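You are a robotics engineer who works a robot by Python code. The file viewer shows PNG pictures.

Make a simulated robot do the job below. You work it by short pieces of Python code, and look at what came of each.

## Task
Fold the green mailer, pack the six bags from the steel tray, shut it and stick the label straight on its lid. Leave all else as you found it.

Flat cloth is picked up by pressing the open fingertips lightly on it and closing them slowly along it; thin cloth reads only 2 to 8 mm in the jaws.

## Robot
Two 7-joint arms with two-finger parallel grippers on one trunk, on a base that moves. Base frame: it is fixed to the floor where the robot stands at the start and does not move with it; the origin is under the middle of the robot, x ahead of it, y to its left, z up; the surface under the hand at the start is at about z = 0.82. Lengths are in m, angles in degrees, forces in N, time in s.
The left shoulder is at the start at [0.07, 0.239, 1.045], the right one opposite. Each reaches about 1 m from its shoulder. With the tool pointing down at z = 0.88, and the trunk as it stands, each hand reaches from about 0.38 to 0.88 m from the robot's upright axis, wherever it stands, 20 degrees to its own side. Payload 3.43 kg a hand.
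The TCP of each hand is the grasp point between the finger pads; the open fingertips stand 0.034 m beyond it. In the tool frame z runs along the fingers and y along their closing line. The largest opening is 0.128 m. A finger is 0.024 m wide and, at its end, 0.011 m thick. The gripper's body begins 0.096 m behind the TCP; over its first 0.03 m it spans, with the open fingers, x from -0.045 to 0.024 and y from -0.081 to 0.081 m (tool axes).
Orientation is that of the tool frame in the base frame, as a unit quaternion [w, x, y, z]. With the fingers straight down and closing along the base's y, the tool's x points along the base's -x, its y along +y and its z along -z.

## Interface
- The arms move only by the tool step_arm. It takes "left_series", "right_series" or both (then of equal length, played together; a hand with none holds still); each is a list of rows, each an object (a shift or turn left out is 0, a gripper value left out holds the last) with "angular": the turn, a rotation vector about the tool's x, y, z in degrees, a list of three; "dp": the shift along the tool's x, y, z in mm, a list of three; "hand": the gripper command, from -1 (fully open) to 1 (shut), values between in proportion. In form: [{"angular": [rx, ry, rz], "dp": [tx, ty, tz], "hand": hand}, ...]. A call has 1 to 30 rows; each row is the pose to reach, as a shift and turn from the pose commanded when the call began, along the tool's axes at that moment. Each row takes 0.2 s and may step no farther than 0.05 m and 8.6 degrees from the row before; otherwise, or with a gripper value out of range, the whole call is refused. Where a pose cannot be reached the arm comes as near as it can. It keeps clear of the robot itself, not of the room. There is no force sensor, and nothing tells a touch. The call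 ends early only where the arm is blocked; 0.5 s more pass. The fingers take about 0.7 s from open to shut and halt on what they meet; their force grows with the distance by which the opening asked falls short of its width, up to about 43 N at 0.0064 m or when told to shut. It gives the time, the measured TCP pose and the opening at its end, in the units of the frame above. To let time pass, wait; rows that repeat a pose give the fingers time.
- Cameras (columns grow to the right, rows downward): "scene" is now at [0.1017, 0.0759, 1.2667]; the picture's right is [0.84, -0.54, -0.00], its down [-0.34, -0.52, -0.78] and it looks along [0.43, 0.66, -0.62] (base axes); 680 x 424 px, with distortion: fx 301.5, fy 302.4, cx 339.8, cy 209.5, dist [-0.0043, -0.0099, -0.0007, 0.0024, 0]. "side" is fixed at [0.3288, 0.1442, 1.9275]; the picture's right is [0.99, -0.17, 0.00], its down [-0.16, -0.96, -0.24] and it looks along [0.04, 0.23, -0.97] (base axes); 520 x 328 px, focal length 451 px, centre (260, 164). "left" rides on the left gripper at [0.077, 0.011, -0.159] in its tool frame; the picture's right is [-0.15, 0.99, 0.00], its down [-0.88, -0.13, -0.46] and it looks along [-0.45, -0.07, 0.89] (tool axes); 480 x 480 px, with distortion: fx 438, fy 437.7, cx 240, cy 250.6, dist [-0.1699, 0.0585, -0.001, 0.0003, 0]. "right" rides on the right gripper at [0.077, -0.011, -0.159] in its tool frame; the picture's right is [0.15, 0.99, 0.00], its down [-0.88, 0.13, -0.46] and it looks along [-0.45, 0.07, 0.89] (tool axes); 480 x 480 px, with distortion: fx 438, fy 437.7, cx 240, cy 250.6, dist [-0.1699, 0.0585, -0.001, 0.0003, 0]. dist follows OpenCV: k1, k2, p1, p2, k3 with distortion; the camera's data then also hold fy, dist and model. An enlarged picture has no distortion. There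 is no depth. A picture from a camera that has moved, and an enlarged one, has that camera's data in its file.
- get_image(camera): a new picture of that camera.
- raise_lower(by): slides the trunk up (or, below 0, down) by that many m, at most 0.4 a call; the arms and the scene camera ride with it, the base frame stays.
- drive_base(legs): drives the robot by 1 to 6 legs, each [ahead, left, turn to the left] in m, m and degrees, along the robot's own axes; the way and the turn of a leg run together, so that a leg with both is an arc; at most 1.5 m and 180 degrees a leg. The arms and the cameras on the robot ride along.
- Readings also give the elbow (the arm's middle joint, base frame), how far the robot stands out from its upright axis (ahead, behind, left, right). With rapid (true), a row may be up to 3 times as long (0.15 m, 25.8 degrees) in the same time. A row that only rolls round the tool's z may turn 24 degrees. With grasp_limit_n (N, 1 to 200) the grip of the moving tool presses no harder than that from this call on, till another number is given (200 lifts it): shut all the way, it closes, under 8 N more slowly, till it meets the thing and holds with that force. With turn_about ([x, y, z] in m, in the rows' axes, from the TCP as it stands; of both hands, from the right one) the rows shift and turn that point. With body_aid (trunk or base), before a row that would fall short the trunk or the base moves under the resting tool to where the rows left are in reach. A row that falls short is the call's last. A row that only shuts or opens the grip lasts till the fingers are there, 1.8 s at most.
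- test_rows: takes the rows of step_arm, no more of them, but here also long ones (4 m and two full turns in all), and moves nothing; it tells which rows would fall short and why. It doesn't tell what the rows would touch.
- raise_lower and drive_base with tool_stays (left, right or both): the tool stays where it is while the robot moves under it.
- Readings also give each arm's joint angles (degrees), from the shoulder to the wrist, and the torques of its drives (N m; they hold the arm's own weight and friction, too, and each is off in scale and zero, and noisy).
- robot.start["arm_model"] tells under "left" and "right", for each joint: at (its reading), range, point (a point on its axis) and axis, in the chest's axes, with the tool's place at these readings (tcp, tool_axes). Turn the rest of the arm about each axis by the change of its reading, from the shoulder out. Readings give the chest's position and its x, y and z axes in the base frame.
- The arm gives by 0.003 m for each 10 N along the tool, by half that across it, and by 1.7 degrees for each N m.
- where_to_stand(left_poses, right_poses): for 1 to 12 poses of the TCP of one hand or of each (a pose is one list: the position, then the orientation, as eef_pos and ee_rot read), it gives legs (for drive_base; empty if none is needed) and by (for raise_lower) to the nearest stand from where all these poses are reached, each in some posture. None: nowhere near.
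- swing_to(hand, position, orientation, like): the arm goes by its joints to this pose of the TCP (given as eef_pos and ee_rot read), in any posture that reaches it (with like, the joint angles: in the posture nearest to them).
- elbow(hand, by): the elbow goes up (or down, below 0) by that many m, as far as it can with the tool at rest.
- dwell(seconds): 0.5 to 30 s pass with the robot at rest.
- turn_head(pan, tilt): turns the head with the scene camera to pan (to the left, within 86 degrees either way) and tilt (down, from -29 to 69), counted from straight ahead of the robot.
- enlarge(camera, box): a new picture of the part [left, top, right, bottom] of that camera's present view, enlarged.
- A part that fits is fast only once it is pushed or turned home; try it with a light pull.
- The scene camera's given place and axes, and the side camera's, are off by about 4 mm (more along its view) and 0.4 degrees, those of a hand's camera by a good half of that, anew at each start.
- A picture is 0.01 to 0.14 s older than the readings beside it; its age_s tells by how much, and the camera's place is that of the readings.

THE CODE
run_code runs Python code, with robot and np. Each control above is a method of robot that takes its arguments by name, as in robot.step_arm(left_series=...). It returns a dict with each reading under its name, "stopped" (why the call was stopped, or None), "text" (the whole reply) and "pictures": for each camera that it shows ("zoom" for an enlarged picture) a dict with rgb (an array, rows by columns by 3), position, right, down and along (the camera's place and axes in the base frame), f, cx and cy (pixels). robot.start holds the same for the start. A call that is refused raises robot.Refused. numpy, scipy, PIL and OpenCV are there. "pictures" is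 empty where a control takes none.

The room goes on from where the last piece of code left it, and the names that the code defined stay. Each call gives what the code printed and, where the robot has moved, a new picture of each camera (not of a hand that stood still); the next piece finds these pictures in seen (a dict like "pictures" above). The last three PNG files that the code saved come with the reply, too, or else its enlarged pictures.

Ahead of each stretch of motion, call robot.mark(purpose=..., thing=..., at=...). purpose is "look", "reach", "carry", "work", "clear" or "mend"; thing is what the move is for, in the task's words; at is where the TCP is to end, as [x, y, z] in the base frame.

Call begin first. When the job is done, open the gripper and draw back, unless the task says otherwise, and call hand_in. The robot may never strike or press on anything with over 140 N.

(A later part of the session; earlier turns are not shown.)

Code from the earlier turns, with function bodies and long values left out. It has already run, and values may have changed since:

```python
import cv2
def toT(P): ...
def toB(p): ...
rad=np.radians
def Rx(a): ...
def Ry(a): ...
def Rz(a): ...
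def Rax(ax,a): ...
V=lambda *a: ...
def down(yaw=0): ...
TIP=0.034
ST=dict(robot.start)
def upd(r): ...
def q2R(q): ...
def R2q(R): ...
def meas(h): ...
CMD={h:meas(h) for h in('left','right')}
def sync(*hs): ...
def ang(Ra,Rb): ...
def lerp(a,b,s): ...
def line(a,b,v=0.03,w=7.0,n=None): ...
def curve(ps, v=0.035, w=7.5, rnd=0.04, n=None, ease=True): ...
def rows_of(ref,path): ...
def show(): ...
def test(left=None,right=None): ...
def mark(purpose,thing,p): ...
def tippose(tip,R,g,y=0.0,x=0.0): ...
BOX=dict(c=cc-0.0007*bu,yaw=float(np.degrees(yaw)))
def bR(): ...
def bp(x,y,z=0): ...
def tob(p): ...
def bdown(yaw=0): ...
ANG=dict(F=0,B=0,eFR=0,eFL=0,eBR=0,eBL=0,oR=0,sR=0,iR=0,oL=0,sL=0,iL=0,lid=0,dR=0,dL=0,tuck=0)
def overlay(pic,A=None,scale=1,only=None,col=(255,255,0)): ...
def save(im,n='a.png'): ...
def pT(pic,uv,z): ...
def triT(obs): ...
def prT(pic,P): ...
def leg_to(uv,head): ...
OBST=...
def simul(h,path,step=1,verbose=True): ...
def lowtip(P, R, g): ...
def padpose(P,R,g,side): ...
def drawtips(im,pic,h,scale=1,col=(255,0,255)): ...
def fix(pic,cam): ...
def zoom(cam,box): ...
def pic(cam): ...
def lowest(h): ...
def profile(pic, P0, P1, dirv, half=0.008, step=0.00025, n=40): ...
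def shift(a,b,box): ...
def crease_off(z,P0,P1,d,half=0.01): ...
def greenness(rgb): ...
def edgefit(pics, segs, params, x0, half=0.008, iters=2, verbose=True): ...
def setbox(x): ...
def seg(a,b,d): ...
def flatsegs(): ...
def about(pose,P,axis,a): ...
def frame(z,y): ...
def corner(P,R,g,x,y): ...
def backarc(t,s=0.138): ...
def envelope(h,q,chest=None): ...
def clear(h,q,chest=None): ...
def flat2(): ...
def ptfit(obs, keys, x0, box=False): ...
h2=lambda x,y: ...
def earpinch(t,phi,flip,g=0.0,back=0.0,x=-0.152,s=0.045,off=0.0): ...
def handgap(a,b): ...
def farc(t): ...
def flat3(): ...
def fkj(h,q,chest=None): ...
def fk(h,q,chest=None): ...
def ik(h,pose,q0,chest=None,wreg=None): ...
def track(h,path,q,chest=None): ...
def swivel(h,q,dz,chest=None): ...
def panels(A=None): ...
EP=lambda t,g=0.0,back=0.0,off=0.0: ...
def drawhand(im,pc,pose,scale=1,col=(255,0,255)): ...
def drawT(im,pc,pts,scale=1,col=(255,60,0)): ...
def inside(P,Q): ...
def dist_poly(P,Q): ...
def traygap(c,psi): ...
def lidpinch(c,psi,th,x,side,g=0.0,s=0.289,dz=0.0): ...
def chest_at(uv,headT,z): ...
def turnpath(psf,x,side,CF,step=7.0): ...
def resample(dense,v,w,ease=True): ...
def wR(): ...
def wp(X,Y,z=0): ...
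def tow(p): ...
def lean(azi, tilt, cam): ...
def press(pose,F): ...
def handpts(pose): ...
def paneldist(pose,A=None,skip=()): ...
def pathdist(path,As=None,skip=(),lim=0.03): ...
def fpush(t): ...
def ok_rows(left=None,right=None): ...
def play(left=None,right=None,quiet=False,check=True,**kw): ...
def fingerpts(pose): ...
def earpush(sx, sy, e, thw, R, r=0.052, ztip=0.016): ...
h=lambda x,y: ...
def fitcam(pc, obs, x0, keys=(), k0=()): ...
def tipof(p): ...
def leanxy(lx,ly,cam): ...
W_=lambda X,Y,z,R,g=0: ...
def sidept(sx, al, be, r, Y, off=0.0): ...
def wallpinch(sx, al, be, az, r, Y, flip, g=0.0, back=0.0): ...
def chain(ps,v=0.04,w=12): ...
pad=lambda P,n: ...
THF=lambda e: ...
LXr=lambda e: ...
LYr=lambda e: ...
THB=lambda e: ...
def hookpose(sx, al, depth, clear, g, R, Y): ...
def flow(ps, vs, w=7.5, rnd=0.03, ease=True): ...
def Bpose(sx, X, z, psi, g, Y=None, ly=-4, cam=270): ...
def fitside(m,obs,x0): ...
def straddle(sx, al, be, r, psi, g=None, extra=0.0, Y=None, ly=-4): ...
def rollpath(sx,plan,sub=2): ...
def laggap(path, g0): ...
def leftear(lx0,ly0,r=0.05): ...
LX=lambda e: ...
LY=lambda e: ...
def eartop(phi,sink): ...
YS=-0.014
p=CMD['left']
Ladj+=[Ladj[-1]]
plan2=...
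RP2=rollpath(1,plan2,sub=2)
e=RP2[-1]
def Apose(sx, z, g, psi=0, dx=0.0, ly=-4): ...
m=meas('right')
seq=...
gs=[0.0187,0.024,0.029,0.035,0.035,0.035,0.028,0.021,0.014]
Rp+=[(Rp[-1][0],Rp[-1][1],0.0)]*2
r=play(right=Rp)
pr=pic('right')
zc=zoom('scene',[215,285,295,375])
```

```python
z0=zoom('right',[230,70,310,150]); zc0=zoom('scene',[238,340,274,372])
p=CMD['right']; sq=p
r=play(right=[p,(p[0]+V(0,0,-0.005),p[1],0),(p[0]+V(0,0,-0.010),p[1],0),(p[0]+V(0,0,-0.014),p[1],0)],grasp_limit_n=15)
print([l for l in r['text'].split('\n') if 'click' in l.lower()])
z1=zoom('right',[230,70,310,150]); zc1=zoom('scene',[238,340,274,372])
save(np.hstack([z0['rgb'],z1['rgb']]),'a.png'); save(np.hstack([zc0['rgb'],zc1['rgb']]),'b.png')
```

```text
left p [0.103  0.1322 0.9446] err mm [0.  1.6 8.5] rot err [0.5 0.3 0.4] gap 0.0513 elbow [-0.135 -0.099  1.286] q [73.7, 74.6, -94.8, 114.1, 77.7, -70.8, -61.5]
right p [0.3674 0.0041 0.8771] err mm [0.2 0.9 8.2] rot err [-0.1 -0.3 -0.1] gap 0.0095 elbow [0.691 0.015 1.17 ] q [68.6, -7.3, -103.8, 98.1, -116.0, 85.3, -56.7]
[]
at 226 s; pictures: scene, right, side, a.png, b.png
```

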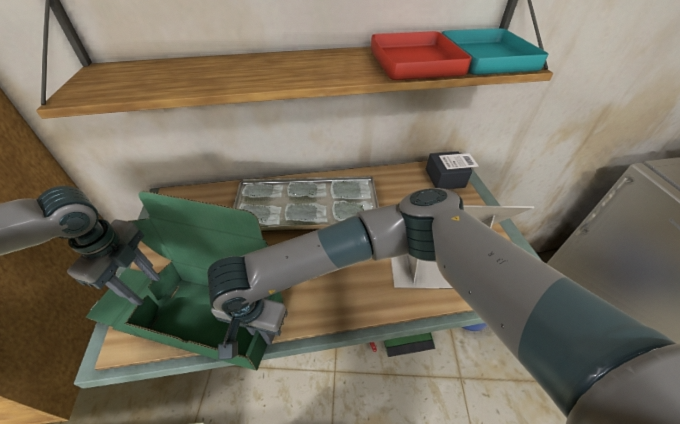

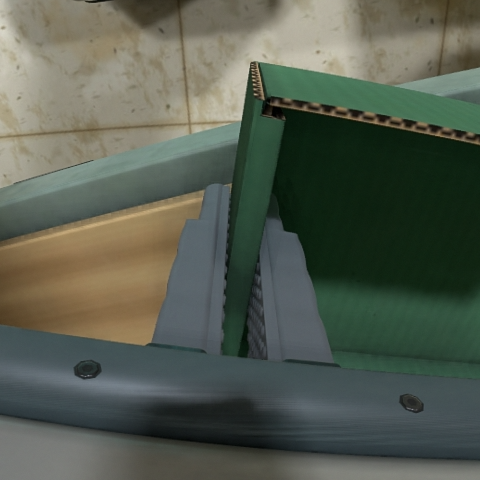

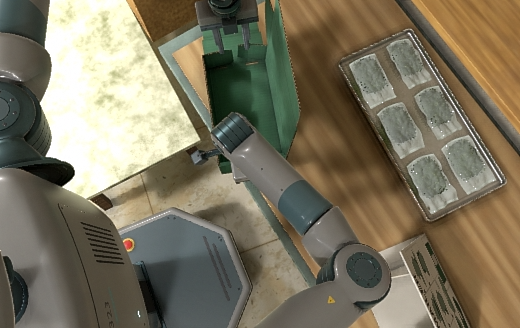

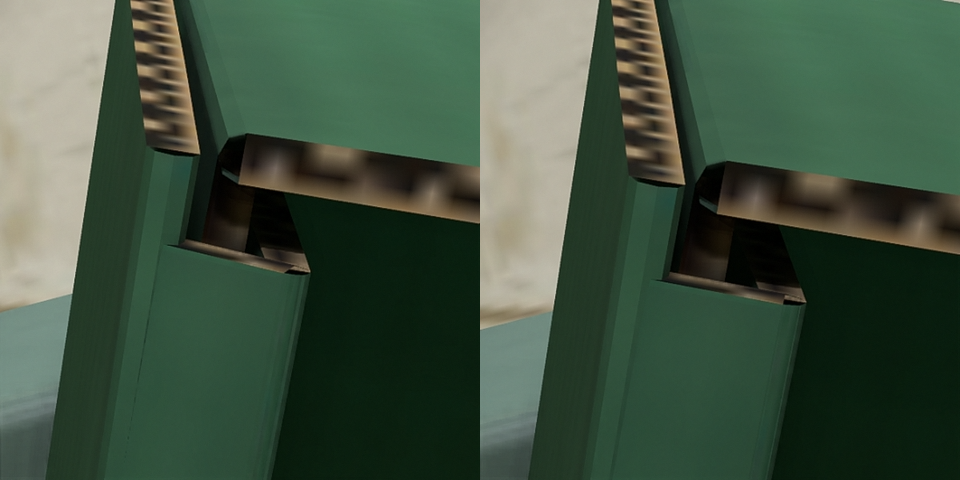

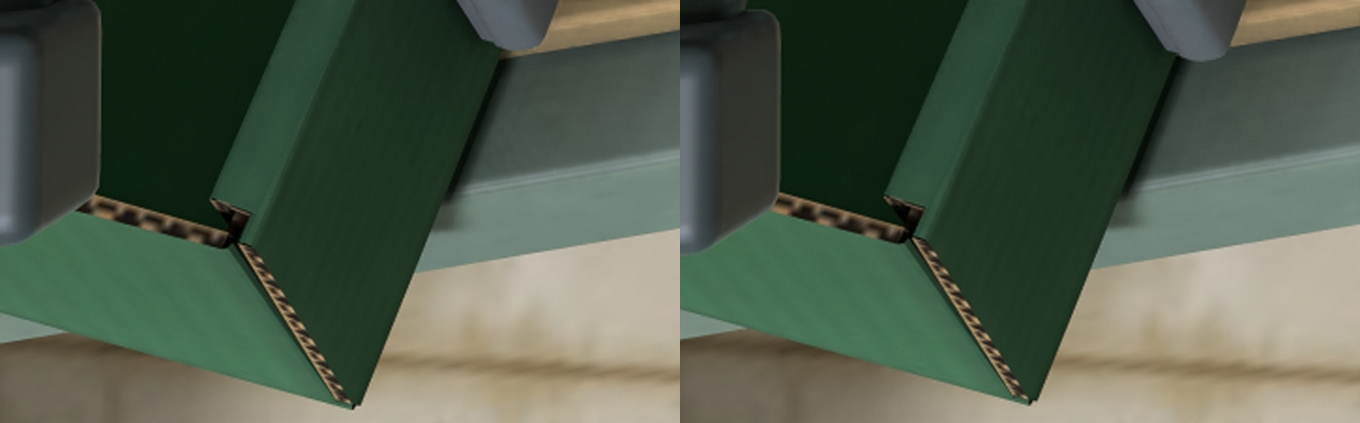

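```python
ANG.update(F=88,B=86.5,oL=90,sL=90,iL=90,eFL=90,eBL=90,eBR=77,eFR=85,oR=0,sR=0,iR=0)
box0=[BOX['c'][0],BOX['c'][1],BOX['yaw']]
def inbox(pose): return (wR().T@(pose[0]-BOX['c']),wR().T@pose[1],pose[2])
def outbox(rel): return (BOX['c']+wR()@rel[0],wR()@rel[1],rel[2])
gripR=inbox((CMD['right'][0]+V(0,0,0.009),CMD['right'][1],0))
YL=-0.042
def backhook(al,depth,clear=0.0,psi=45):
    # the inner finger's back under the end of the straight left wall (fingers shut)
    u=lambda a:np.array([np.cos(rad(a)),np.sin(rad(a))])
    E=np.array([0.145,-0.0015])+u(al)*0.1695+u(al-90)*0.0015; yb=u(180-psi); ub=u(90-psi)
    Pb=E-ub*depth-yb*(0.0105+clear); return Bpose(-1,Pb[0],Pb[1],psi,0.0,YL,-2)
planL=[(52,52,.058,45,0,0),(62,62,.054,45,0,0),(72,72,.05,45,0,0),(82,82,.047,44,0,0),(90,90,.046,42,0.0,0),(90,105,.046,40,.02,0),(90,122,.046,38,.045,0),(90,140,.046,36,.065,0),(89,158,.046,34,None,.014),(88,175,.046,29,None,.005),(88,190,.047,22,None,.002),(88,205,.049,15,None,.001),(88,220,.055,8,None,0.0005),(89,235,.063,3,None,0),(90,248,.069,0,None,0)]
def leftroll():
    global YS; YS=YL
    return [backhook(a,0.022) for a in(0,3,8,15,23,31,39,45)]+rollpath(-1,planL,sub=1)
q0=np.array(ST['left_joint angles'],float); qR=np.array(ST['right_joint angles'],float)
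for tgt in[(0.32,0.08,200),(0.29,0.075,198),(0.35,0.085,202),(0.30,0.10,205)]:
    setbox(tgt); LR=leftroll(); pre=backhook(0,-0.02,0.012)
    print(tgt,'low finger v',fingerpts(LR[0])[fingerpts(LR[0])[:,2]<0.83][:,1].max().round(3))
    Q,err,mar,cl=track('left',chain([CMD['left'],pre]+LR),q0); print('  L',round(err,3),mar.round(),cl,Q[len(chain([CMD['left'],pre]))].round(),Q[-1].round())
    hR=W_(0.035,0.0,0,leanxy(18,-7,270))
    Q,err,mar,cl=track('right',chain([CMD['right'],outbox(gripR),W_(0.14,0,0.1,leanxy(5,-5,270)),hR]),qR); print('  R',round(err,3),mar.round(),cl,Q[-1].round(),'gap',round(min(handgap(p,hR) for p in LR),3))
setbox(box0)
```

```text
(0.32, 0.08, 200) low finger v -0.051
  L 0.106 [84. 39.  0.  3.  0. 29. 72.] {'unit': 0.09, 'shelf': 0.186, 'wall': 0.407, 'bench': 0.275, 'stand': 0.424} [  86.  102. -147.  104.  164.  -29.  -44.] [ 37.  65. -70. 137.  50. -86. 100.]
  R 0.0 [87. 19. 40. 48. 49. 34. 52.] {'unit': 0.539, 'shelf': 0.183, 'wall': 0.422, 'bench': 0.408, 'stand': 0.068} [  70.    2. -101.   88. -108.   59. -120.] gap 0.045
(0.29, 0.075, 198) low finger v -0.046
  L 0.093 [83. 37.  0.  5.  0. 38. 75.] {'unit': 0.059, 'shelf': 0.185, 'wall': 0.407, 'bench': 0.274, 'stand': 0.457} [  87.  101. -147.   97.  164.  -37.  -46.] [ 47.  71. -83. 136.  51. -77.  97.]
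  R 0.0 [88. 18. 40. 48. 49. 34. 57.] {'unit': 0.508, 'shelf': 0.193, 'wall': 0.435, 'bench': 0.404, 'stand': 0.075} [  69.   -2. -101.   87. -109.   60. -115.] gap 0.045
(0.35, 0.085, 202) low finger v -0.055
  L 0.671 [  0.   0.   0.   1.   0.  48. 115.] {'unit': 0.104, 'shelf': 0.187, 'wall': 0.408, 'bench': 0.277, 'stand': 0.428} [  84.  101. -147.  111.  164.  -21.  -43.] [-66. 147.  -4. 135. 164.  23.  14.]
  R 0.0 [87. 19. 40. 47. 49. 34. 48.] {'unit': 0.554, 'shelf': 0.173, 'wall': 0.41, 'bench': 0.408, 'stand': 0.063} [  70.    5. -102.   90. -106.   59. -124.] gap 0.045
(0.3, 0.1, 205) low finger v -0.054
  L 0.499 [  0.   0.   0.   4.   0.  48. 115.] {'unit': 0.095, 'shelf': 0.187, 'wall': 0.409, 'bench': 0.277, 'stand': 0.462} [  86.  104. -147.  106.  164.  -26.  -42.] [-66. 147.  -7. 133. 164.  24.  16.]
  R 0.0 [88. 17. 41. 49. 49. 34. 41.] {'unit': 0.52, 'shelf': 0.153, 'wall': 0.385, 'bench': 0.404, 'stand': 0.071} [  69.   -2. -100.   80. -102.   60. -131.] gap 0.045
at 226 s; pictures: none, as the robot has not moved
```

```python
zl=zoom('scene',[60,220,180,400]); zs=zoom('side',[140,0,260,120]); pl=pic('left')
def edges(pc,scale=2):
    im=overlay(pc,scale=scale,only=['iR','oR','base'])
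    for P,col in[([(-0.03,-0.03,0.822),(-0.03,0.45,0.822)],(255,0,0)),([(-0.03,-0.03,0.822),(0.4,-0.03,0.822)],(255,0,0)),([(0,0,0.832),(0,0.45,0.832)],(0,0,255)),([(0,0,0.832),(0.4,0,0.832)],(0,0,255))]:
        Q=np.linspace(V(*P[0]),V(*P[1]),30); rel=toB(Q)-pc['position']; ok=(rel@pc['along'])>0.75*np.linalg.norm(rel,axis=1)
        if ok.sum()>1: cv2.polylines(im,[np.round(((prT(pc,Q[ok])+.5)*scale-.5)*16).astype(np.int32)],False,col,1,cv2.LINE_AA,4)
    return im
save(edges(zl),'a.png'); save(edges(zs),'b.png'); save(edges(pl),'c.png')
print(OBST)
```

```text
{'unit': (array([-1.2 , -0.01,  0.  ]), array([-0.26,  0.7 ,  2.  ])), 'shelf': (array([-0.01 ,  0.345,  1.222]), array([1.13, 0.7 , 1.26])), 'wall': (array([-2.  ,  0.62,  0.  ]), array([3., 1., 3.])), 'bench': (array([-1. , -0.7,  0. ]), array([ 0.12, -0.04,  0.48]))}
at 226 s; pictures: a.png, b.png, c.png
```

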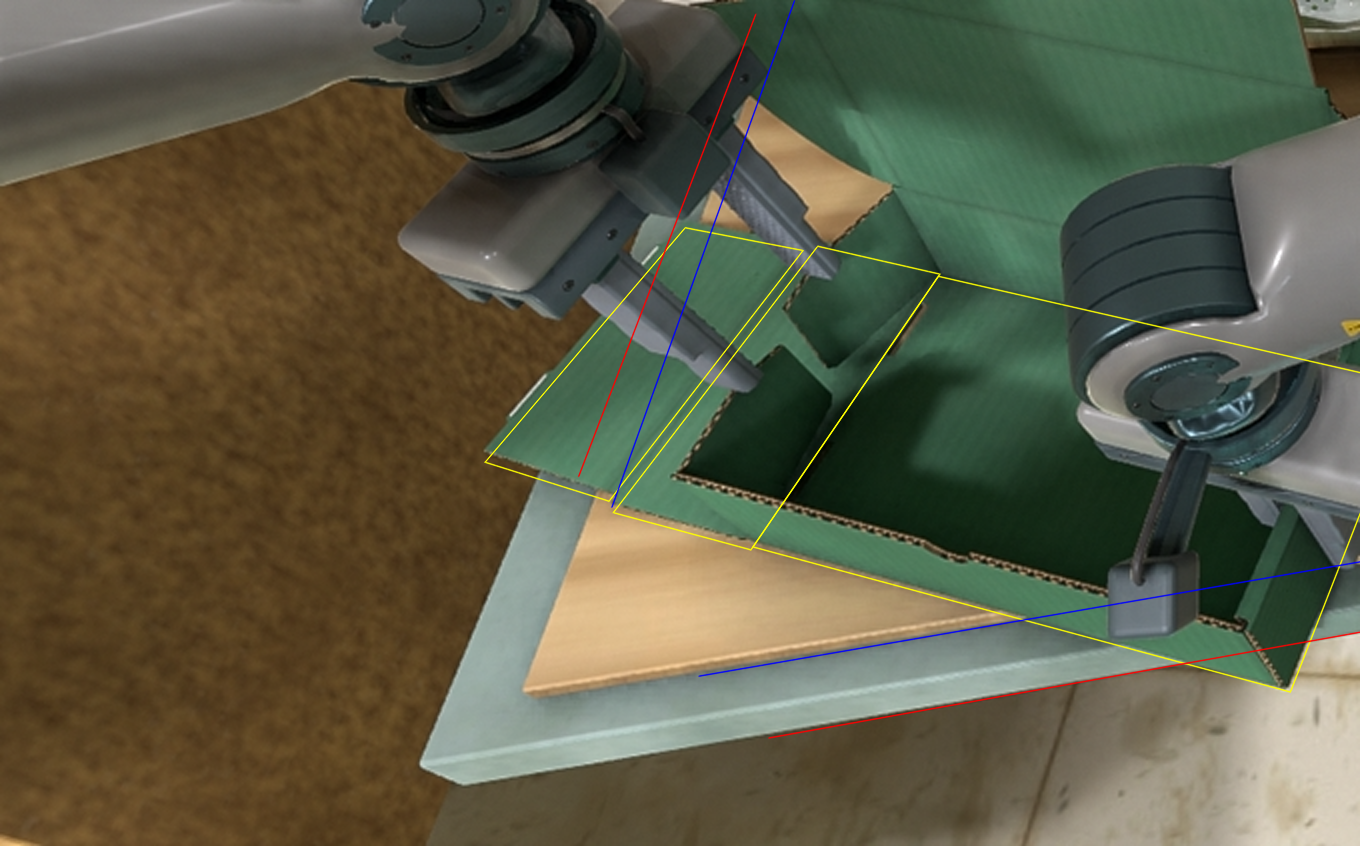

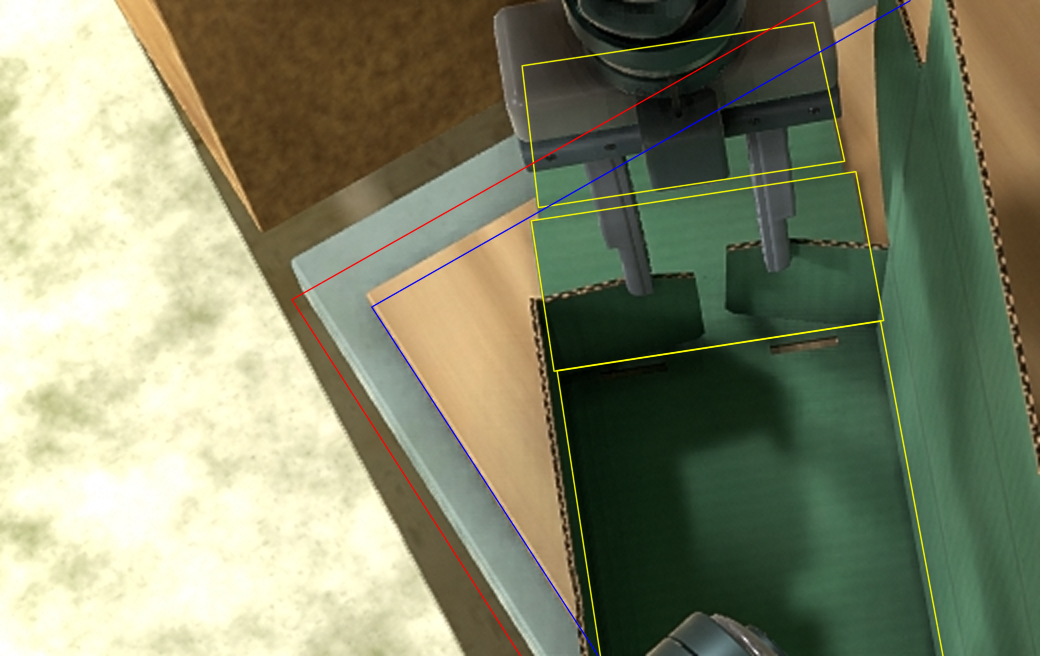

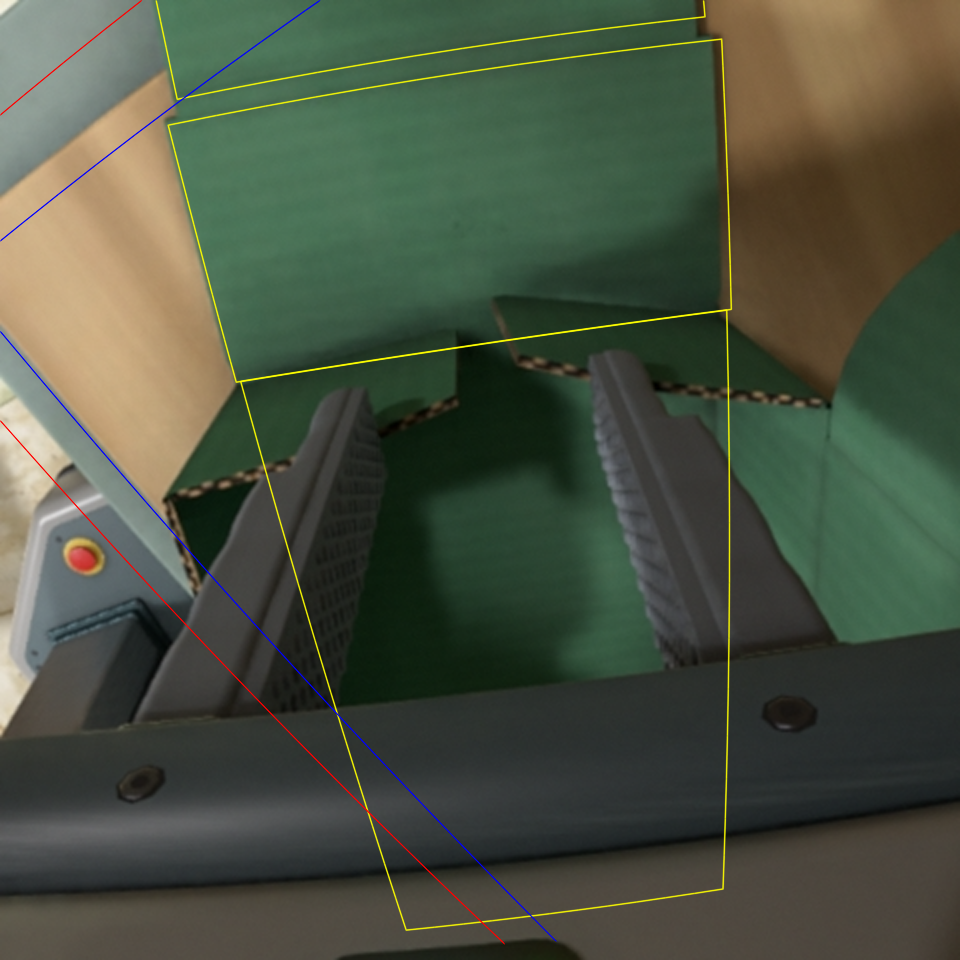

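```python
def backhook(al,depth,clear=0.0,psi=45,ly=-2):
    u=lambda a:np.array([np.cos(rad(a)),np.sin(rad(a))])
    E=np.array([0.145,-0.0015])+u(al)*0.1695+u(al-90)*0.0015; yb=u(180-psi); ub=u(90-psi)
    Pb=E-ub*depth-yb*(0.0105+clear); return Bpose(-1,Pb[0],Pb[1],psi,0.0,YL,ly)
def leftplan(ps):
    a0=90-ps
    return [(a0+8,a0+8,.057,ps,0,0),(72,72,.052,ps-3,0,0),(82,82,.048,ps-5,0,0),(90,90,.046,ps-7,0.0,0),(90,105,.046,28,.02,0),(90,122,.046,28,.045,0),(90,140,.046,28,.06,0),(89,158,.046,28,None,.014),(88,175,.046,25,None,.005),(88,190,.047,20,None,.002),(88,205,.049,14,None,.001),(88,220,.055,8,None,0.0005),(89,235,.063,3,None,0),(90,248,.069,0,None,0)]
def leftroll(ps,ly=-2):
    global YS; YS=YL
    return [backhook(a,0.022,0,ps,ly) for a in[0,3,8]+list(np.linspace(15,90-ps,6))]+rollpath(-1,[p+(None,ly) for p in leftplan(ps)][:1]+leftplan(ps)[1:],sub=1)
res=[]
for th in(5,12,20):
  for cu in(0.27,0.31):
    cv=-0.04+0.30*np.sin(rad(th))+0.03*np.cos(rad(th)); setbox((cu,cv,180+th))
    for ps in(36,):
      for z,vb in[(1.328,-0.411),(1.42,-0.411),(1.328,-0.48)]:
        ch=chest_at((0.464,vb),-10,z); LR=leftroll(ps); pre=backhook(0,-0.02,0.012,ps)
        qs,_=ik('left',CMD['left'],q0,ch)
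        Q,err,mar,cl=track('left',chain([CMD['left'],pre]+LR),qs,ch); print(th,cu,round(cv,3),ps,z,vb,round(err,3),mar.round(),cl['unit'])
setbox(box0)
```

```text
5 0.27 0.016 36 1.328 -0.411 0.0 [99. 38. 30.  3.  8. 43. 89.] 0.018
5 0.27 0.016 36 1.42 -0.411 0.905 [  0.  19.  44.  13.   0.  58. 113.] 0.018
5 0.27 0.016 36 1.328 -0.48 0.0 [97. 46. 41. 12. 12. 44. 96.] 0.018
5 0.31 0.016 36 1.328 -0.411 0.0 [99. 40. 31.  1. 13. 37. 83.] 0.049
5 0.31 0.016 36 1.42 -0.411 0.0 [ 47.  48.  44.  11.   0.  32. 103.] 0.049
5 0.31 0.016 36 1.328 -0.48 0.0 [97. 47. 42. 10. 16. 40. 90.] 0.049
12 0.27 0.052 36 1.328 -0.411 0.0 [96. 38. 26.  5.  5. 39. 85.] 0.039
12 0.27 0.052 36 1.42 -0.411 0.0 [  0.  60.  44.  15.   0.  31. 104.] 0.039
12 0.27 0.052 36 1.328 -0.48 0.0 [97. 45. 39. 14.  9. 41. 90.] 0.039
12 0.31 0.052 36 1.328 -0.411 0.0 [99. 40. 27.  2. 10. 34. 79.] 0.071
12 0.31 0.052 36 1.42 -0.411 0.0 [28. 50. 41. 12.  0. 42. 81.] 0.071
12 0.31 0.052 36 1.328 -0.48 0.0 [97. 47. 40. 12. 14. 38. 85.] 0.071
20 0.27 0.091 36 1.328 -0.411 0.0 [79. 38. 20.  6.  2. 32. 82.] 0.062
20 0.27 0.091 36 1.42 -0.411 0.0 [ 0. 59. 43. 14.  0. 29. 97.] 0.062
20 0.27 0.091 36 1.328 -0.48 0.0 [97. 44. 36. 15.  6. 38. 84.] 0.062
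20 0.31 0.091 36 1.328 -0.411 0.0 [85. 40. 20.  2.  7. 28. 76.] 0.095
20 0.31 0.091 36 1.42 -0.411 0.0 [ 0. 59. 44. 10.  0. 24. 94.] 0.095
20 0.31 0.091 36 1.328 -0.48 0.0 [97. 46. 37. 12. 13. 35. 79.] 0.095
at 226 s; pictures: none, as the robot has not moved
```

```python
def sideR(sx,psi,lam): return Rax([0,1,0],sx*psi)@Rax([1,0,0],lam)@down(0)     # W frame
def sidetouch(sx,al,be,r,Y,psi,lam,g=None,extra=0.0,clear=0.0):
    # the inner finger touches the inner wall from outside; its end's middle lies over (r, Y) of that wall
    u=lambda a:V(sx*np.cos(rad(a)),0,np.sin(rad(a)))
    Rw=sideR(sx,psi,lam); sB=1 if Rw[0,1]*sx<0 else -1; yb=sB*Rw[:,1]
    O=V(sx*0.145,0,-0.0015); T=O+u(al)*0.081; I=T+u((al+be)/2)*0.0065; n=u(be-90)
    Pb=I+u(be)*r+V(0,Y,0)-yb*0.005*np.interp(be,[200,240],[1,0])
    F=np.array([Rw[:,0]*x+yb*y-Rw[:,2]*z for z in np.arange(0,0.1,0.001) for x in(-.012,.012) for y in(0,0.0105 if z<0.035 else 0.016)])+Pb-I
    a=F@u(be); ok=(a<0.0785)&(a>-0.09)&(np.abs(F[:,1])<np.interp(a,[0,0.0785],[0.076,0.0735]))
    Pb=Pb+n*(0.0015+clear-(F[ok]@n).min())
    if g is None:
        no=u(al-90); g=max([((O+no*0.0015-Pb-Rw[:,0]*x)@no)/(-yb@no) for x in(-.012,.012)]+[(T+no*0.0015-Pb)@(-yb)])+extra
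    return padpose(wp(*Pb),wR()@Rw,g,sB)
KL=[(0,0,.063,-.055,0,45,0,0),(8,8,.061,-.055,0,45,0,0),(25,25,.056,-.055,4,45,0,0),(45,45,.050,-.054,15,43,0,0),(65,65,.046,-.050,26,36,0,0),(80,80,.045,-.044,29,27,0,0),(90,90,.044,-.040,29,21,0.0,0),
    (90,105,.044,-.038,29,17,.02,0),(90,122,.044,-.038,29,14,.045,0),(90,140,.045,-.038,29,12,.06,0),(89,158,.046,-.038,28,10,None,.014),(88,175,.047,-.038,25,8,None,.005),(88,190,.048,-.038,20,7,None,.002),(88,205,.050,-.037,14,6,None,.001),(88,220,.056,-.036,8,5,None,.0005),(89,235,.064,-.035,3,4,None,0),(90,248,.070,-.035,0,4,None,0)]
def keypath(K,subs,sx=-1):
    G=[sidetouch(sx,*k)[2] for k in K]; out=[sidetouch(sx,*K[0][:6],G[0])]; st=[K[0][:2]]
    for i,sub in enumerate(subs):
        for j in range(1,sub+1):
            t=j/sub; k=[K[i][m]*(1-t)+K[i+1][m]*t for m in range(6)]; out.append(sidetouch(sx,*k,G[i]*(1-t)+G[i+1]*t)); st.append(k[:2])
    return out,st
subs=[2,2,3,3,2,2,2,2,2,2,2,2,2,2,2,2]
for tgt in[(0.222,0.105,172),(0.222,0.12,172)]:
    setbox(tgt); LR,stt=keypath(KL,subs); hR=W_(0.02,0.005,-0.001,leanxy(22,-7,270))
    l0=sidetouch(-1,*KL[0],clear=0.008); pre=(l0[0]-l0[1][:,2]*0.05,l0[1],0)
    F=fingerpts(l0); print(tgt,'low finger u',F[F[:,2]<0.83][:,0].max().round(3),tipof(l0).round(3),tipof(pre).round(3))
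    Q,err,mar,cl=track('left',chain([CMD['left'],pre,l0])+LR,q0); print('  L',round(err,3),mar.round(),cl,Q[-len(LR)].round(),Q[-1].round())
    Q,err,mar,cl=track('right',chain([CMD['right'],outbox(gripR),W_(0.14,0,0.1,leanxy(5,-5,270)),hR]),qR); print('  R',round(err,3),mar.round(),cl,Q[-1].round(),'gap',round(min(handgap(p,hR) for p in LR),3))
    print('  ',pathdist(LR,[dict(oR=a,sR=(b-a)/2,iR=(b-a)/2,eFR=90,eBR=90) for a,b in stt],skip=('iR',)))
print([(round(np.linalg.norm(b[0]-a[0]),3),round(ang(a[1],b[1]),1)) for a,b in zip(LR,LR[1:])])
for p,s in zip(LR,stt): print(np.round(s),tipof(p).round(3),round(p[2],3),end=' | ')
setbox(box0)
```

```text
(0.222, 0.105, 172) low finger u -0.07 [-0.3   -0.055 -0.047] [-0.3   -0.09  -0.012]
  L 0.0 [ 2.  0.  0. 26. 86. 53.  0.] {'unit': 0.064, 'shelf': 0.197, 'wall': 0.411, 'bench': 0.319, 'stand': 0.528} [  78.   89. -146.  103.  -58.  -27.  148.] [-64. 147. -10. 118.  11. -10. 136.]
  R 0.0 [92. 12. 43. 49. 42. 33. 88.] {'unit': 0.426, 'shelf': 0.235, 'wall': 0.477, 'bench': 0.395, 'stand': 0.085} [  65.  -11. -100.   79. -122.   60.  -84.] gap 0.041
   {'base': (0.016, 34), 'eFR': (0.004, 33), 'eBR': (0.029, 34), 'oR': (0.001, 33)}
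(0.222, 0.12, 172) low finger u -0.07 [-0.3   -0.055 -0.047] [-0.3   -0.09  -0.012]
  L 0.0 [ 2.  0.  0. 28. 86. 53.  0.] {'unit': 0.064, 'shelf': 0.196, 'wall': 0.409, 'bench': 0.325, 'stand': 0.527} [  79.   87. -147.  101.  -57.  -26.  149.] [-64. 147.  -9. 116.  22.  -8. 126.]
  R 0.0 [92. 12. 43. 51. 43. 33. 85.] {'unit': 0.426, 'shelf': 0.221, 'wall': 0.462, 'bench': 0.399, 'stand': 0.084} [  65.  -11.  -99.   77. -121.   59.  -87.] gap 0.041
   {'base': (0.016, 34), 'eFR': (0.004, 33), 'eBR': (0.029, 34), 'oR': (0.001, 33)}
[(np.float64(0.01), np.float64(0.0)), (np.float64(0.01), np.float64(0.0)), (np.float64(0.021), np.float64(2.0)), (np.float64(0.023), np.float64(2.0)), (np.float64(0.017), np.float64(3.7)), (np.float64(0.018), np.float64(3.7)), (np.float64(0.019), np.float64(3.7)), (np.float64(0.021), np.float64(4.3)), (np.float64(0.026), np.float64(4.3)), (np.float64(0.019), np.float64(4.3)), (np.float64(0.017), np.float64(4.7)), (np.float64(0.017), np.float64(4.7)), (np.float64(0.012), np.float64(3.0)), (np.float64(0.012), np.float64(3.0)), (np.float64(0.003), np.float64(2.0)), (np.float64(0.004), np.float64(2.0)), (np.float64(0.005), np.float64(1.5)), (np.float64(0.006), np.float64(1.5)), (np.float64(0.007), np.float64(1.0)), (np.float64(0.008), np.float64(1.0)), (np.float64(0.008), np.float64(1.1)), (np.float64(0.007), np.float64(1.1)), (np.float64(0.006), np.float64(1.8)), (np.float64(0.006), np.float64(1.8)), (np.float64(0.005), np.float64(2.5)), (np.float64(0.005), np.float64(2.5)), (np.float64(0.005), np.float64(3.0)), (np.float64(0.005), np.float64(3.0)), (np.float64(0.007), np.float64(3.0)), (np.float64(0.007), np.float64(3.0)), (np.float64(0.008), np.float64(2.5)), (np.float64(0.008), np.float64(2.5)), (np.float64(0.007), np.float64(1.5)), (np.float64(0.006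), np.float64(1.5))]
[0 0] [-0.3   -0.055 -0.039] 0 | [4. 4.] [-0.302 -0.055 -0.029] 0.0 | [8. 8.] [-0.302 -0.055 -0.019] 0.0 | [16. 16.] [-0.301 -0.055  0.002] 0.0 | [25. 25.] [-0.296 -0.055  0.025] 0.0 | [32. 32.] [-0.29  -0.055  0.041] 0.0 | [38. 38.] [-0.28  -0.054  0.057] 0.0 | [45. 45.] [-0.268 -0.054  0.073] 0.0 | [52. 52.] [-0.253 -0.053  0.089] 0.0 | [58. 58.] [-0.231 -0.051  0.105] 0.0 | [65. 65.] [-0.212 -0.05   0.114] 0.0 | [72. 72.] [-0.197 -0.047  0.121] 0.0 | [80. 80.] [-0.181 -0.044  0.125] 0.0 | [85. 85.] [-0.169 -0.042  0.127] 0.0 | [90. 90.] [-0.158 -0.04   0.128] 0.0 | [90. 98.] [-0.156 -0.039  0.126] 0.01 | [ 90. 105.] [-0.154 -0.038  0.123] 0.02 | [ 90. 114.] [-0.151 -0.038  0.119] 0.033 | [ 90. 122.] [-0.15  -0.038  0.113] 0.045 | [ 90. 131.] [-0.145 -0.038  0.108] 0.052 | [ 90. 140.] [-0.142 -0.038  0.101] 0.06 | [ 90. 149.] [-0.137 -0.038  0.095] 0.061 | [ 89. 158.] [-0.134 -0.038  0.089] 0.062 | [ 88. 166.] [-0.13  -0.038  0.084] 0.06 | [ 88. 175.] [-0.128 -0.038  0.079] 0.058 | [ 88. 182.] [-0.126 -0.038  0.074] 0.056 | [ 88. 190.] [-0.125 -0.038  0.069] 0.055 | [ 88. 198.] [-0.125 -0.038  0.065] 0.053 | [ 88. 205.] [-0.124 -0.037  0.059] 0.052 | [ 88. 212.] [-0.123 -0.037  0.053] 0.051 | [ 88. 220.] [-0.124 -0.036  0.046] 0.05 | [ 88. 228.] [-0.123 -0.036  0.037] 0.048 | [ 89. 235.] [-0.125 -0.035  0.029] 0.045 | [ 90. 242.] [-0.126 -0.035  0.023] 0.04 | [ 90. 248.] [-0.129 -0.035  0.017] 0.036 |
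at 226 s; pictures: none, as the robot has not moved
```

```python
setbox((0.222,0.105,172)); LR,stt=keypath(KL,subs); l0=sidetouch(-1,*KL[0],clear=0.008); pre=(l0[0]-l0[1][:,2]*0.05,l0[1],0)
def null_step(h,q,pose,dz,ch=None):
    # move the elbow by dz with the tool at rest
    for it in range(int(abs(dz)/0.01)):
        P,R,Ax=fkj(h,q,ch); J=np.r_[np.cross(Ax,P[7]-P[:7]).T,Ax.T]; nv=np.linalg.svd(J)[2][-1]
        ez=(fkj(h,q+nv*0.1,ch)[0][3][2]-P[3][2])/0.1
        q,e=ik(h,pose,q+nv*np.clip(np.sign(dz)*0.01/ez,-6,6),ch)
    return q
for z in(1.328,1.23):
  ch=chest_at((0.464,-0.411),-10,z); qs,_=ik('left',CMD['left'],q0,ch)
  for dz in(0,-0.1,-0.18):
    q1=null_step('left',qs,CMD['left'],dz,ch); ap=chain([CMD['left'],pre,l0])
    Q,err,mar,cl=track('left',ap+LR,q1,ch); print(z,dz,q1.round(),fkj('left',q1,ch)[0][3].round(2),round(err,3),mar.round(),cl['unit'],'min|j6|',abs(Q[:,5]).min().round())
    for i in(len(ap),len(ap)+7,len(ap)+14,len(ap)+22,-1): print('      ',Q[i].round(),fkj('left',Q[i],ch)[0][3].round(2))
setbox(box0)
```

```text
1.328 0 [ 73.  75. -95. 113.  78. -70. -62.] [-0.13 -0.1   1.28] 0.0 [ 2.  0.  0. 25. 86. 53.  0.] 0.064 min|j6| 1.0
       [  78.   89. -146.  103.  -58.  -28.  148.] [-0.18 -0.21  1.3 ]
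       [  71.  105. -119.  113.  -37.    1.  132.] [-0.19 -0.31  1.34]
       [ 15. 103. -54. 116. -52.  24. 172.] [-0.18 -0.23  1.4 ]
       [-32. 106. -13. 112. -48.  27. 172.] [-0.15 -0.15  1.41]
       [-64. 147. -11. 119.   8. -11. 139.] [0.06 0.07 1.46]
1.328 -0.1 [ 36.  71. -50. 113.  73. -83. -66.] [-0.13 -0.12  1.21] 0.0 [ 2.  0.  0. 25. 87. 43.  0.] 0.064 min|j6| 1.0
       [  78.   89. -146.  103.  -58.  -28.  148.] [-0.18 -0.21  1.3 ]
       [  71.  105. -119.  113.  -37.    1.  132.] [-0.19 -0.31  1.34]
       [ 15. 103. -54. 116. -52.  24. 172.] [-0.18 -0.23  1.4 ]
       [-32. 106. -13. 112. -48.  27. 172.] [-0.15 -0.15  1.41]
       [-64. 147. -11. 119.   8. -11. 139.] [0.06 0.07 1.46]
1.328 -0.18 [ 18.  61. -22. 113.  65. -97. -72.] [-0.11 -0.14  1.13] 0.0 [ 25.  56. 103.  25.  71.  27. 107.] 0.064 min|j6| 44.0
       [-34.  34.  33. 103.  60. -45. -24.] [-0.04 -0.42  1.03]
       [-38.  40.  43. 113.  76. -59. -10.] [-0.08 -0.42  1.07]
       [-32.  59.  34. 116.  90. -73.  13.] [-0.15 -0.32  1.14]
       [-22.  67.  15. 112.  92. -73.  15.] [-0.16 -0.26  1.17]
       [  3.  64. -19. 119.  58. -88.  36.] [-0.13 -0.19  1.13]
1.23 0 [ 82.  78. -90. 118.  86. -81. -63.] [-0.14 -0.11  1.21] 0.0 [ 61.  27.   3.  18.  50.  40. 115.] 0.064 min|j6| 14.0
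       [ 108.  116. -142.  115.   43.  -19.   30.] [-0.17 -0.38  1.16]
       [  72.  115. -104.  120.   98.  -16.    1.] [-0.18 -0.37  1.27]
       [ 72. 105. -85. 120. 113. -50.  12.] [-0.19 -0.3   1.26]
       [ 70.  96. -84. 117. 111. -58.  15.] [-0.18 -0.24  1.24]
       [ 68.  83. -85. 126.  74. -75.  47.] [-0.16 -0.15  1.2 ]
1.23 -0.1 [ 44.  74. -46. 118.  81. -93. -64.] [-0.14 -0.12  1.15] 0.16 [19.  0.  5. 19. 77. 33.  0.] 0.064 min|j6| 1.0
       [ 100.  112. -139.  115.   29.  -16.   47.] [-0.18 -0.36  1.18]
       [ 27. 114. -78. 120.  67.   7.  38.] [-0.17 -0.29  1.36]
       [-24. 138. -43. 120.  49.  33.  86.] [-0.03 -0.1   1.5 ]
       [-38. 144. -35. 117.  46.  36.  93.] [ 0.02 -0.03  1.48]
       [-47. 147. -19. 124. -27.   1. 172.] [0.05 0.01 1.45]
1.23 -0.18 [  26.   63.  -18.  118.   75. -108.  -67.] [-0.11 -0.12  1.06] 0.0 [ 32.  51.  91.  18.  69.  17. 111.] 0.064 min|j6| 66.0
       [-28.  29.  47. 115.  59. -67. -22.] [-0.01 -0.41  0.9 ]
       [-27.  38.  56. 120.  75. -82.  -5.] [-0.06 -0.38  0.94]
       [-19.  57.  42. 120.  93. -93.  22.] [-0.13 -0.28  1.02]
       [-14.  64.  27. 117.  94. -91.  23.] [-0.15 -0.25  1.05]
       [  8.  68. -12. 126.  68. -97.  40.] [-0.14 -0.18  1.07]
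at 226 s; pictures: none, as the robot has not moved
```

```python
mark('reach','left side wall of the mailer',CMD['left'][0])
r=upd(robot.elbow(hand='left',by=-0.18)); print(r['stopped'],[l for l in r['text'].split('\n') if l.split(':')[0] not in robot.start and 'joints allow' not in l]); show()
gL=CMD['left'][2]; sync('left')
box1=(0.222,0.108,172)
setbox(box1); l0=sidetouch(-1,*KL[0],clear=0.008); pre=(l0[0]-l0[1][:,2]*0.075,l0[1],0); gR1=outbox(gripR); setbox(box0)
p=CMD['left']; upL=(p[0]+V(-0.012,-0.008,0.03),p[1],0.04)
midL=lerp(upL,pre,0.55); midL=(midL[0]+V(-0.01,-0.02,0.025),midL[1],0.0)
Lp=flow([p,upL,midL,pre],[0.02,0.03,0.04,0.03],w=8,rnd=[0.015,0.05])
g0_=outbox(gripR); n=len(Lp); k0=5
Rp=[lerp(CMD['right'],g0_,0.5),g0_]+[g0_]*(k0-2)+curve([g0_,gR1],n=n-k0)
Rp=[(a,b,0) for a,b,c in Rp]
def boxof(pose):
    R=pose[1]@gripR[1].T; c=pose[0]-R@gripR[0]; return (c[0],c[1],180+np.degrees(np.arctan2(R[1,0],R[0,0])))
out=[]
for a,b in zip(Lp,Rp):
    setbox(boxof(b)); d=paneldist(a); k=min(d,key=d.get); out.append((k,round(d[k],3)))
setbox(box0); print(n,out)
Q,err,mar,cl=track('left',Lp,np.array(ST['left_joint angles'],float)); print(err,mar.round(),cl,Q[-1].round())
```

```text
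None []
left p [0.1033 0.1318 0.9443] err mm [0.3 1.3 8.2] rot err [0.5 0.4 0.4] gap 0.0513 elbow [-0.096 -0.146  1.112] q [17.1, 57.7, -17.1, 114.1, 63.4, -102.2, -72.5]
right p [0.3661 0.0029 0.8765] err mm [-1.  -0.3  7.6] rot err [-0.1 -0.3 -0.1] gap 0.0091 elbow [0.693 0.011 1.166] q [68.5, -7.3, -103.9, 97.9, -116.1, 85.1, -56.9]
16 [('eFR', 0.008), ('eFR', 0.024), ('eFR', 0.021), ('eFR', 0.022), ('eFR', 0.028), ('F', 0.035), ('F', 0.044), ('eFR', 0.054), ('eFR', 0.066), ('oR', 0.064), ('iR', 0.059), ('iR', 0.052), ('iR', 0.046), ('iR', 0.038), ('iR', 0.032), ('iR', 0.029)]
0.0003367798868648555 [33. 46. 98. 25. 93. 12. 99.] {'unit': 0.072, 'shelf': 0.167, 'wall': 0.398, 'bench': 0.356, 'stand': 0.537} [-31.  23.  49. 111.  61. -63. -33.]
at 228 s; pictures: scene, side
```

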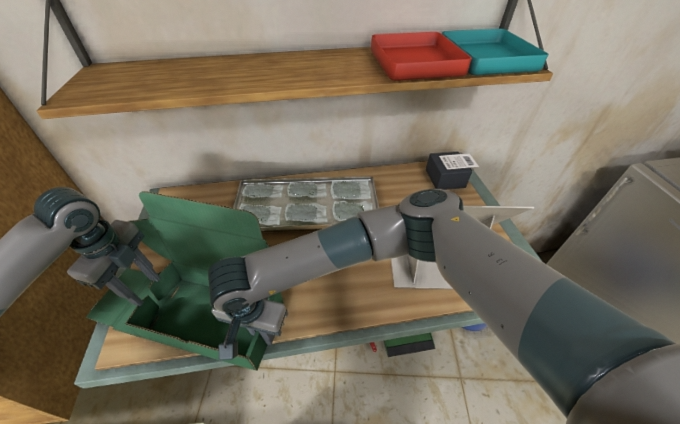

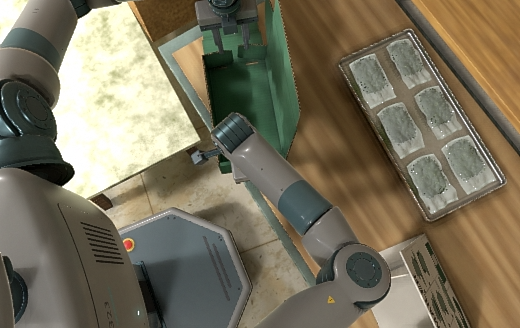

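```python
mark('reach','left side wall of the mailer (right hand slides the box)',pre[0])
play(left=Lp,right=Rp,grasp_limit_n=200)
setbox(box1)
save(overlay(pic('scene'),scale=2)[300:800,100:800],'a.png')
save(np.hstack([overlay(pic('left'),scale=2),overlay(pic('right'),scale=2)]),'b.png')
zs=zoom('side',[175,0,345,190]); save(np.hstack([zs['rgb'],overlay(zs)]),'c.png')
```

```text
left p [-0.0954  0.019   0.8563] err mm [-1.4 -0.1 -8.7] rot err [-0.8 -0.3 -0.5] gap 0.0 elbow [ 0.017 -0.454  0.992] q [-32.2, 23.5, 47.9, 110.8, 62.0, -61.5, -32.6]
right p [0.3603 0.0727 0.877 ] err mm [ 0.2  0.7 -0.9] rot err [ 0.1 -0.2 -0.1] gap 0.0086 elbow [0.686 0.02  1.192] q [71.9, -8.1, -103.7, 87.7, -112.0, 79.4, -81.1]
at 233 s; pictures: scene, right, left, side, a.png, b.png, c.png
```

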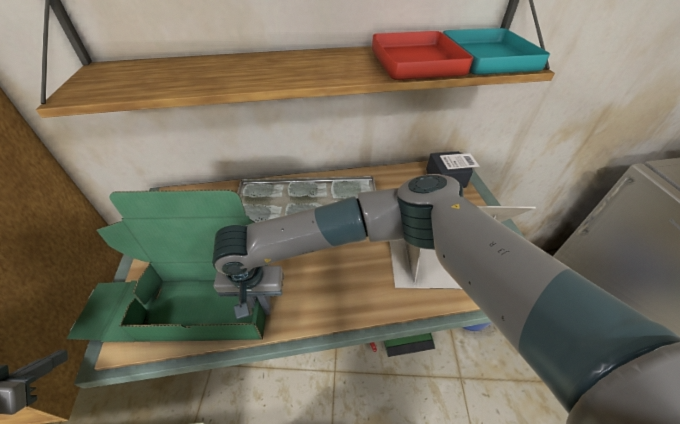

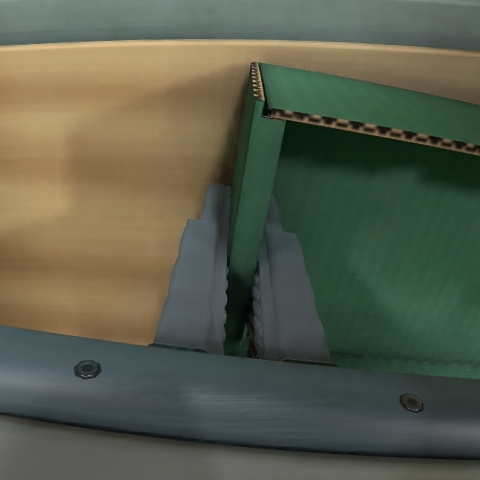

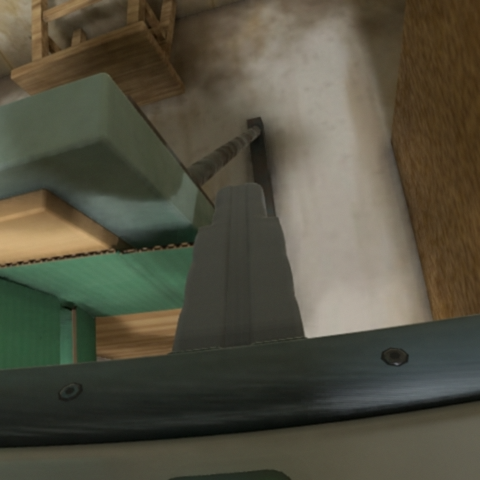

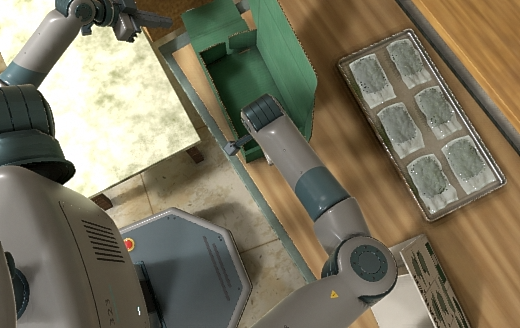

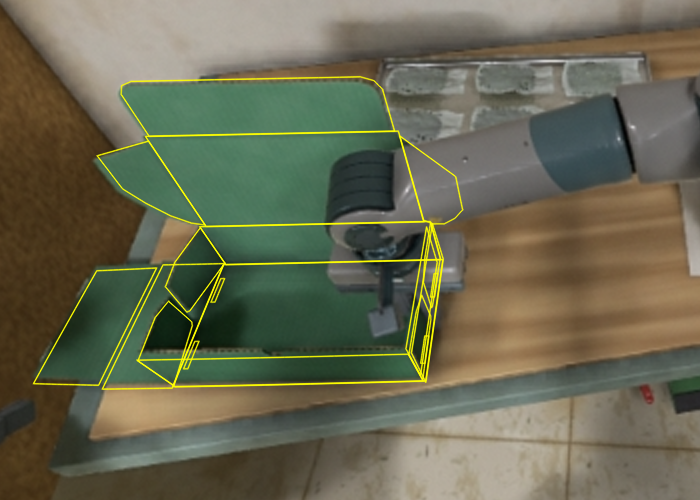

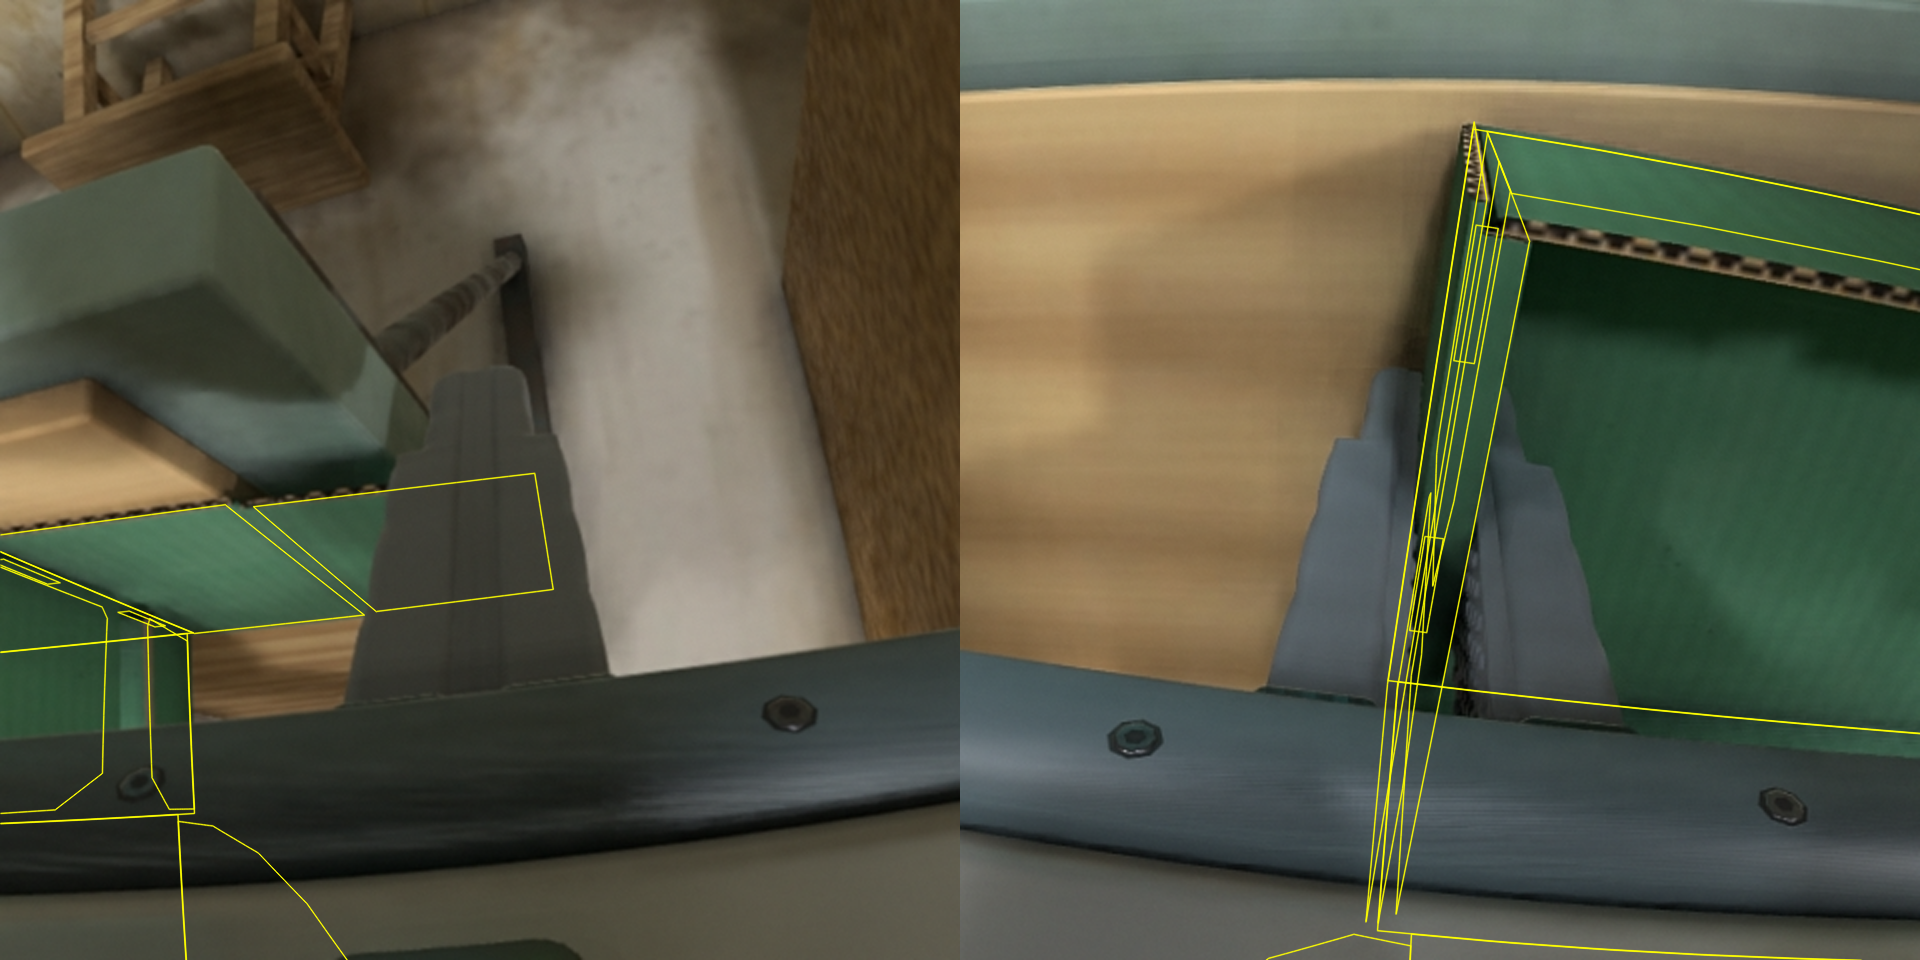

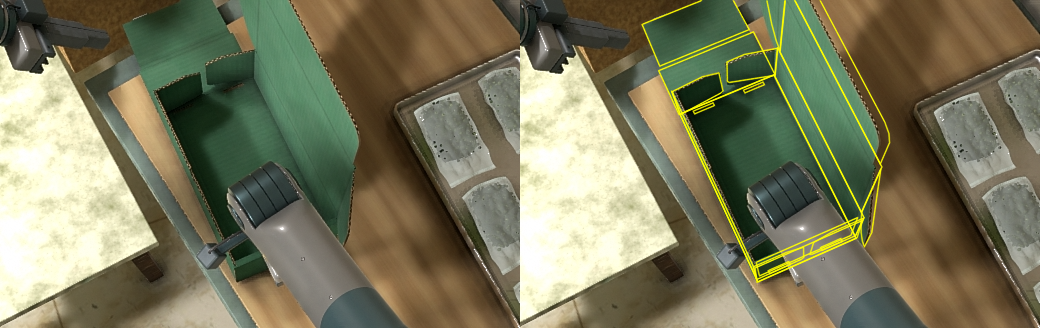

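```python
sync('left')
p=CMD['right']; sh=wR()@V(-0.004,0,0)
Rp=[(p[0],p[1],0.016),(p[0]+sh+V(0,0,0.008),p[1],0.026),(p[0]+sh+V(0,0,0.03),p[1],0.028)]
mark('clear','right side wall of the mailer',Rp[-1][0])
play(right=Rp)
pr=pic('right'); save(np.hstack([cv2.resize(pr['rgb'],None,fx=2,fy=2),overlay(pr,scale=2)]),'b.png')
z1=zoom('right',[220,50,320,150]); zc=zoom('scene',[235,295,295,350]); save(z1['rgb'],'a.png'); save(zc['rgb'],'c.png')
```

```text
left p [-0.0952  0.019   0.8564] err mm [0.1 0.1 0.1] rot err [0. 0. 0.] gap 0.0 elbow [ 0.017 -0.454  0.992] q [-32.2, 23.5, 47.9, 110.8, 62.0, -61.5, -32.6]
right p [0.3574 0.0716 0.9054] err mm [ 1.2 -1.1 -2.5] rot err [-0.1 -0.3 -0.2] gap 0.028 elbow [0.688 0.027 1.207] q [74.2, -8.4, -101.9, 89.2, -109.7, 81.4, -80.5]
at 235 s; pictures: scene, right, side, b.png, a.png, c.png
```

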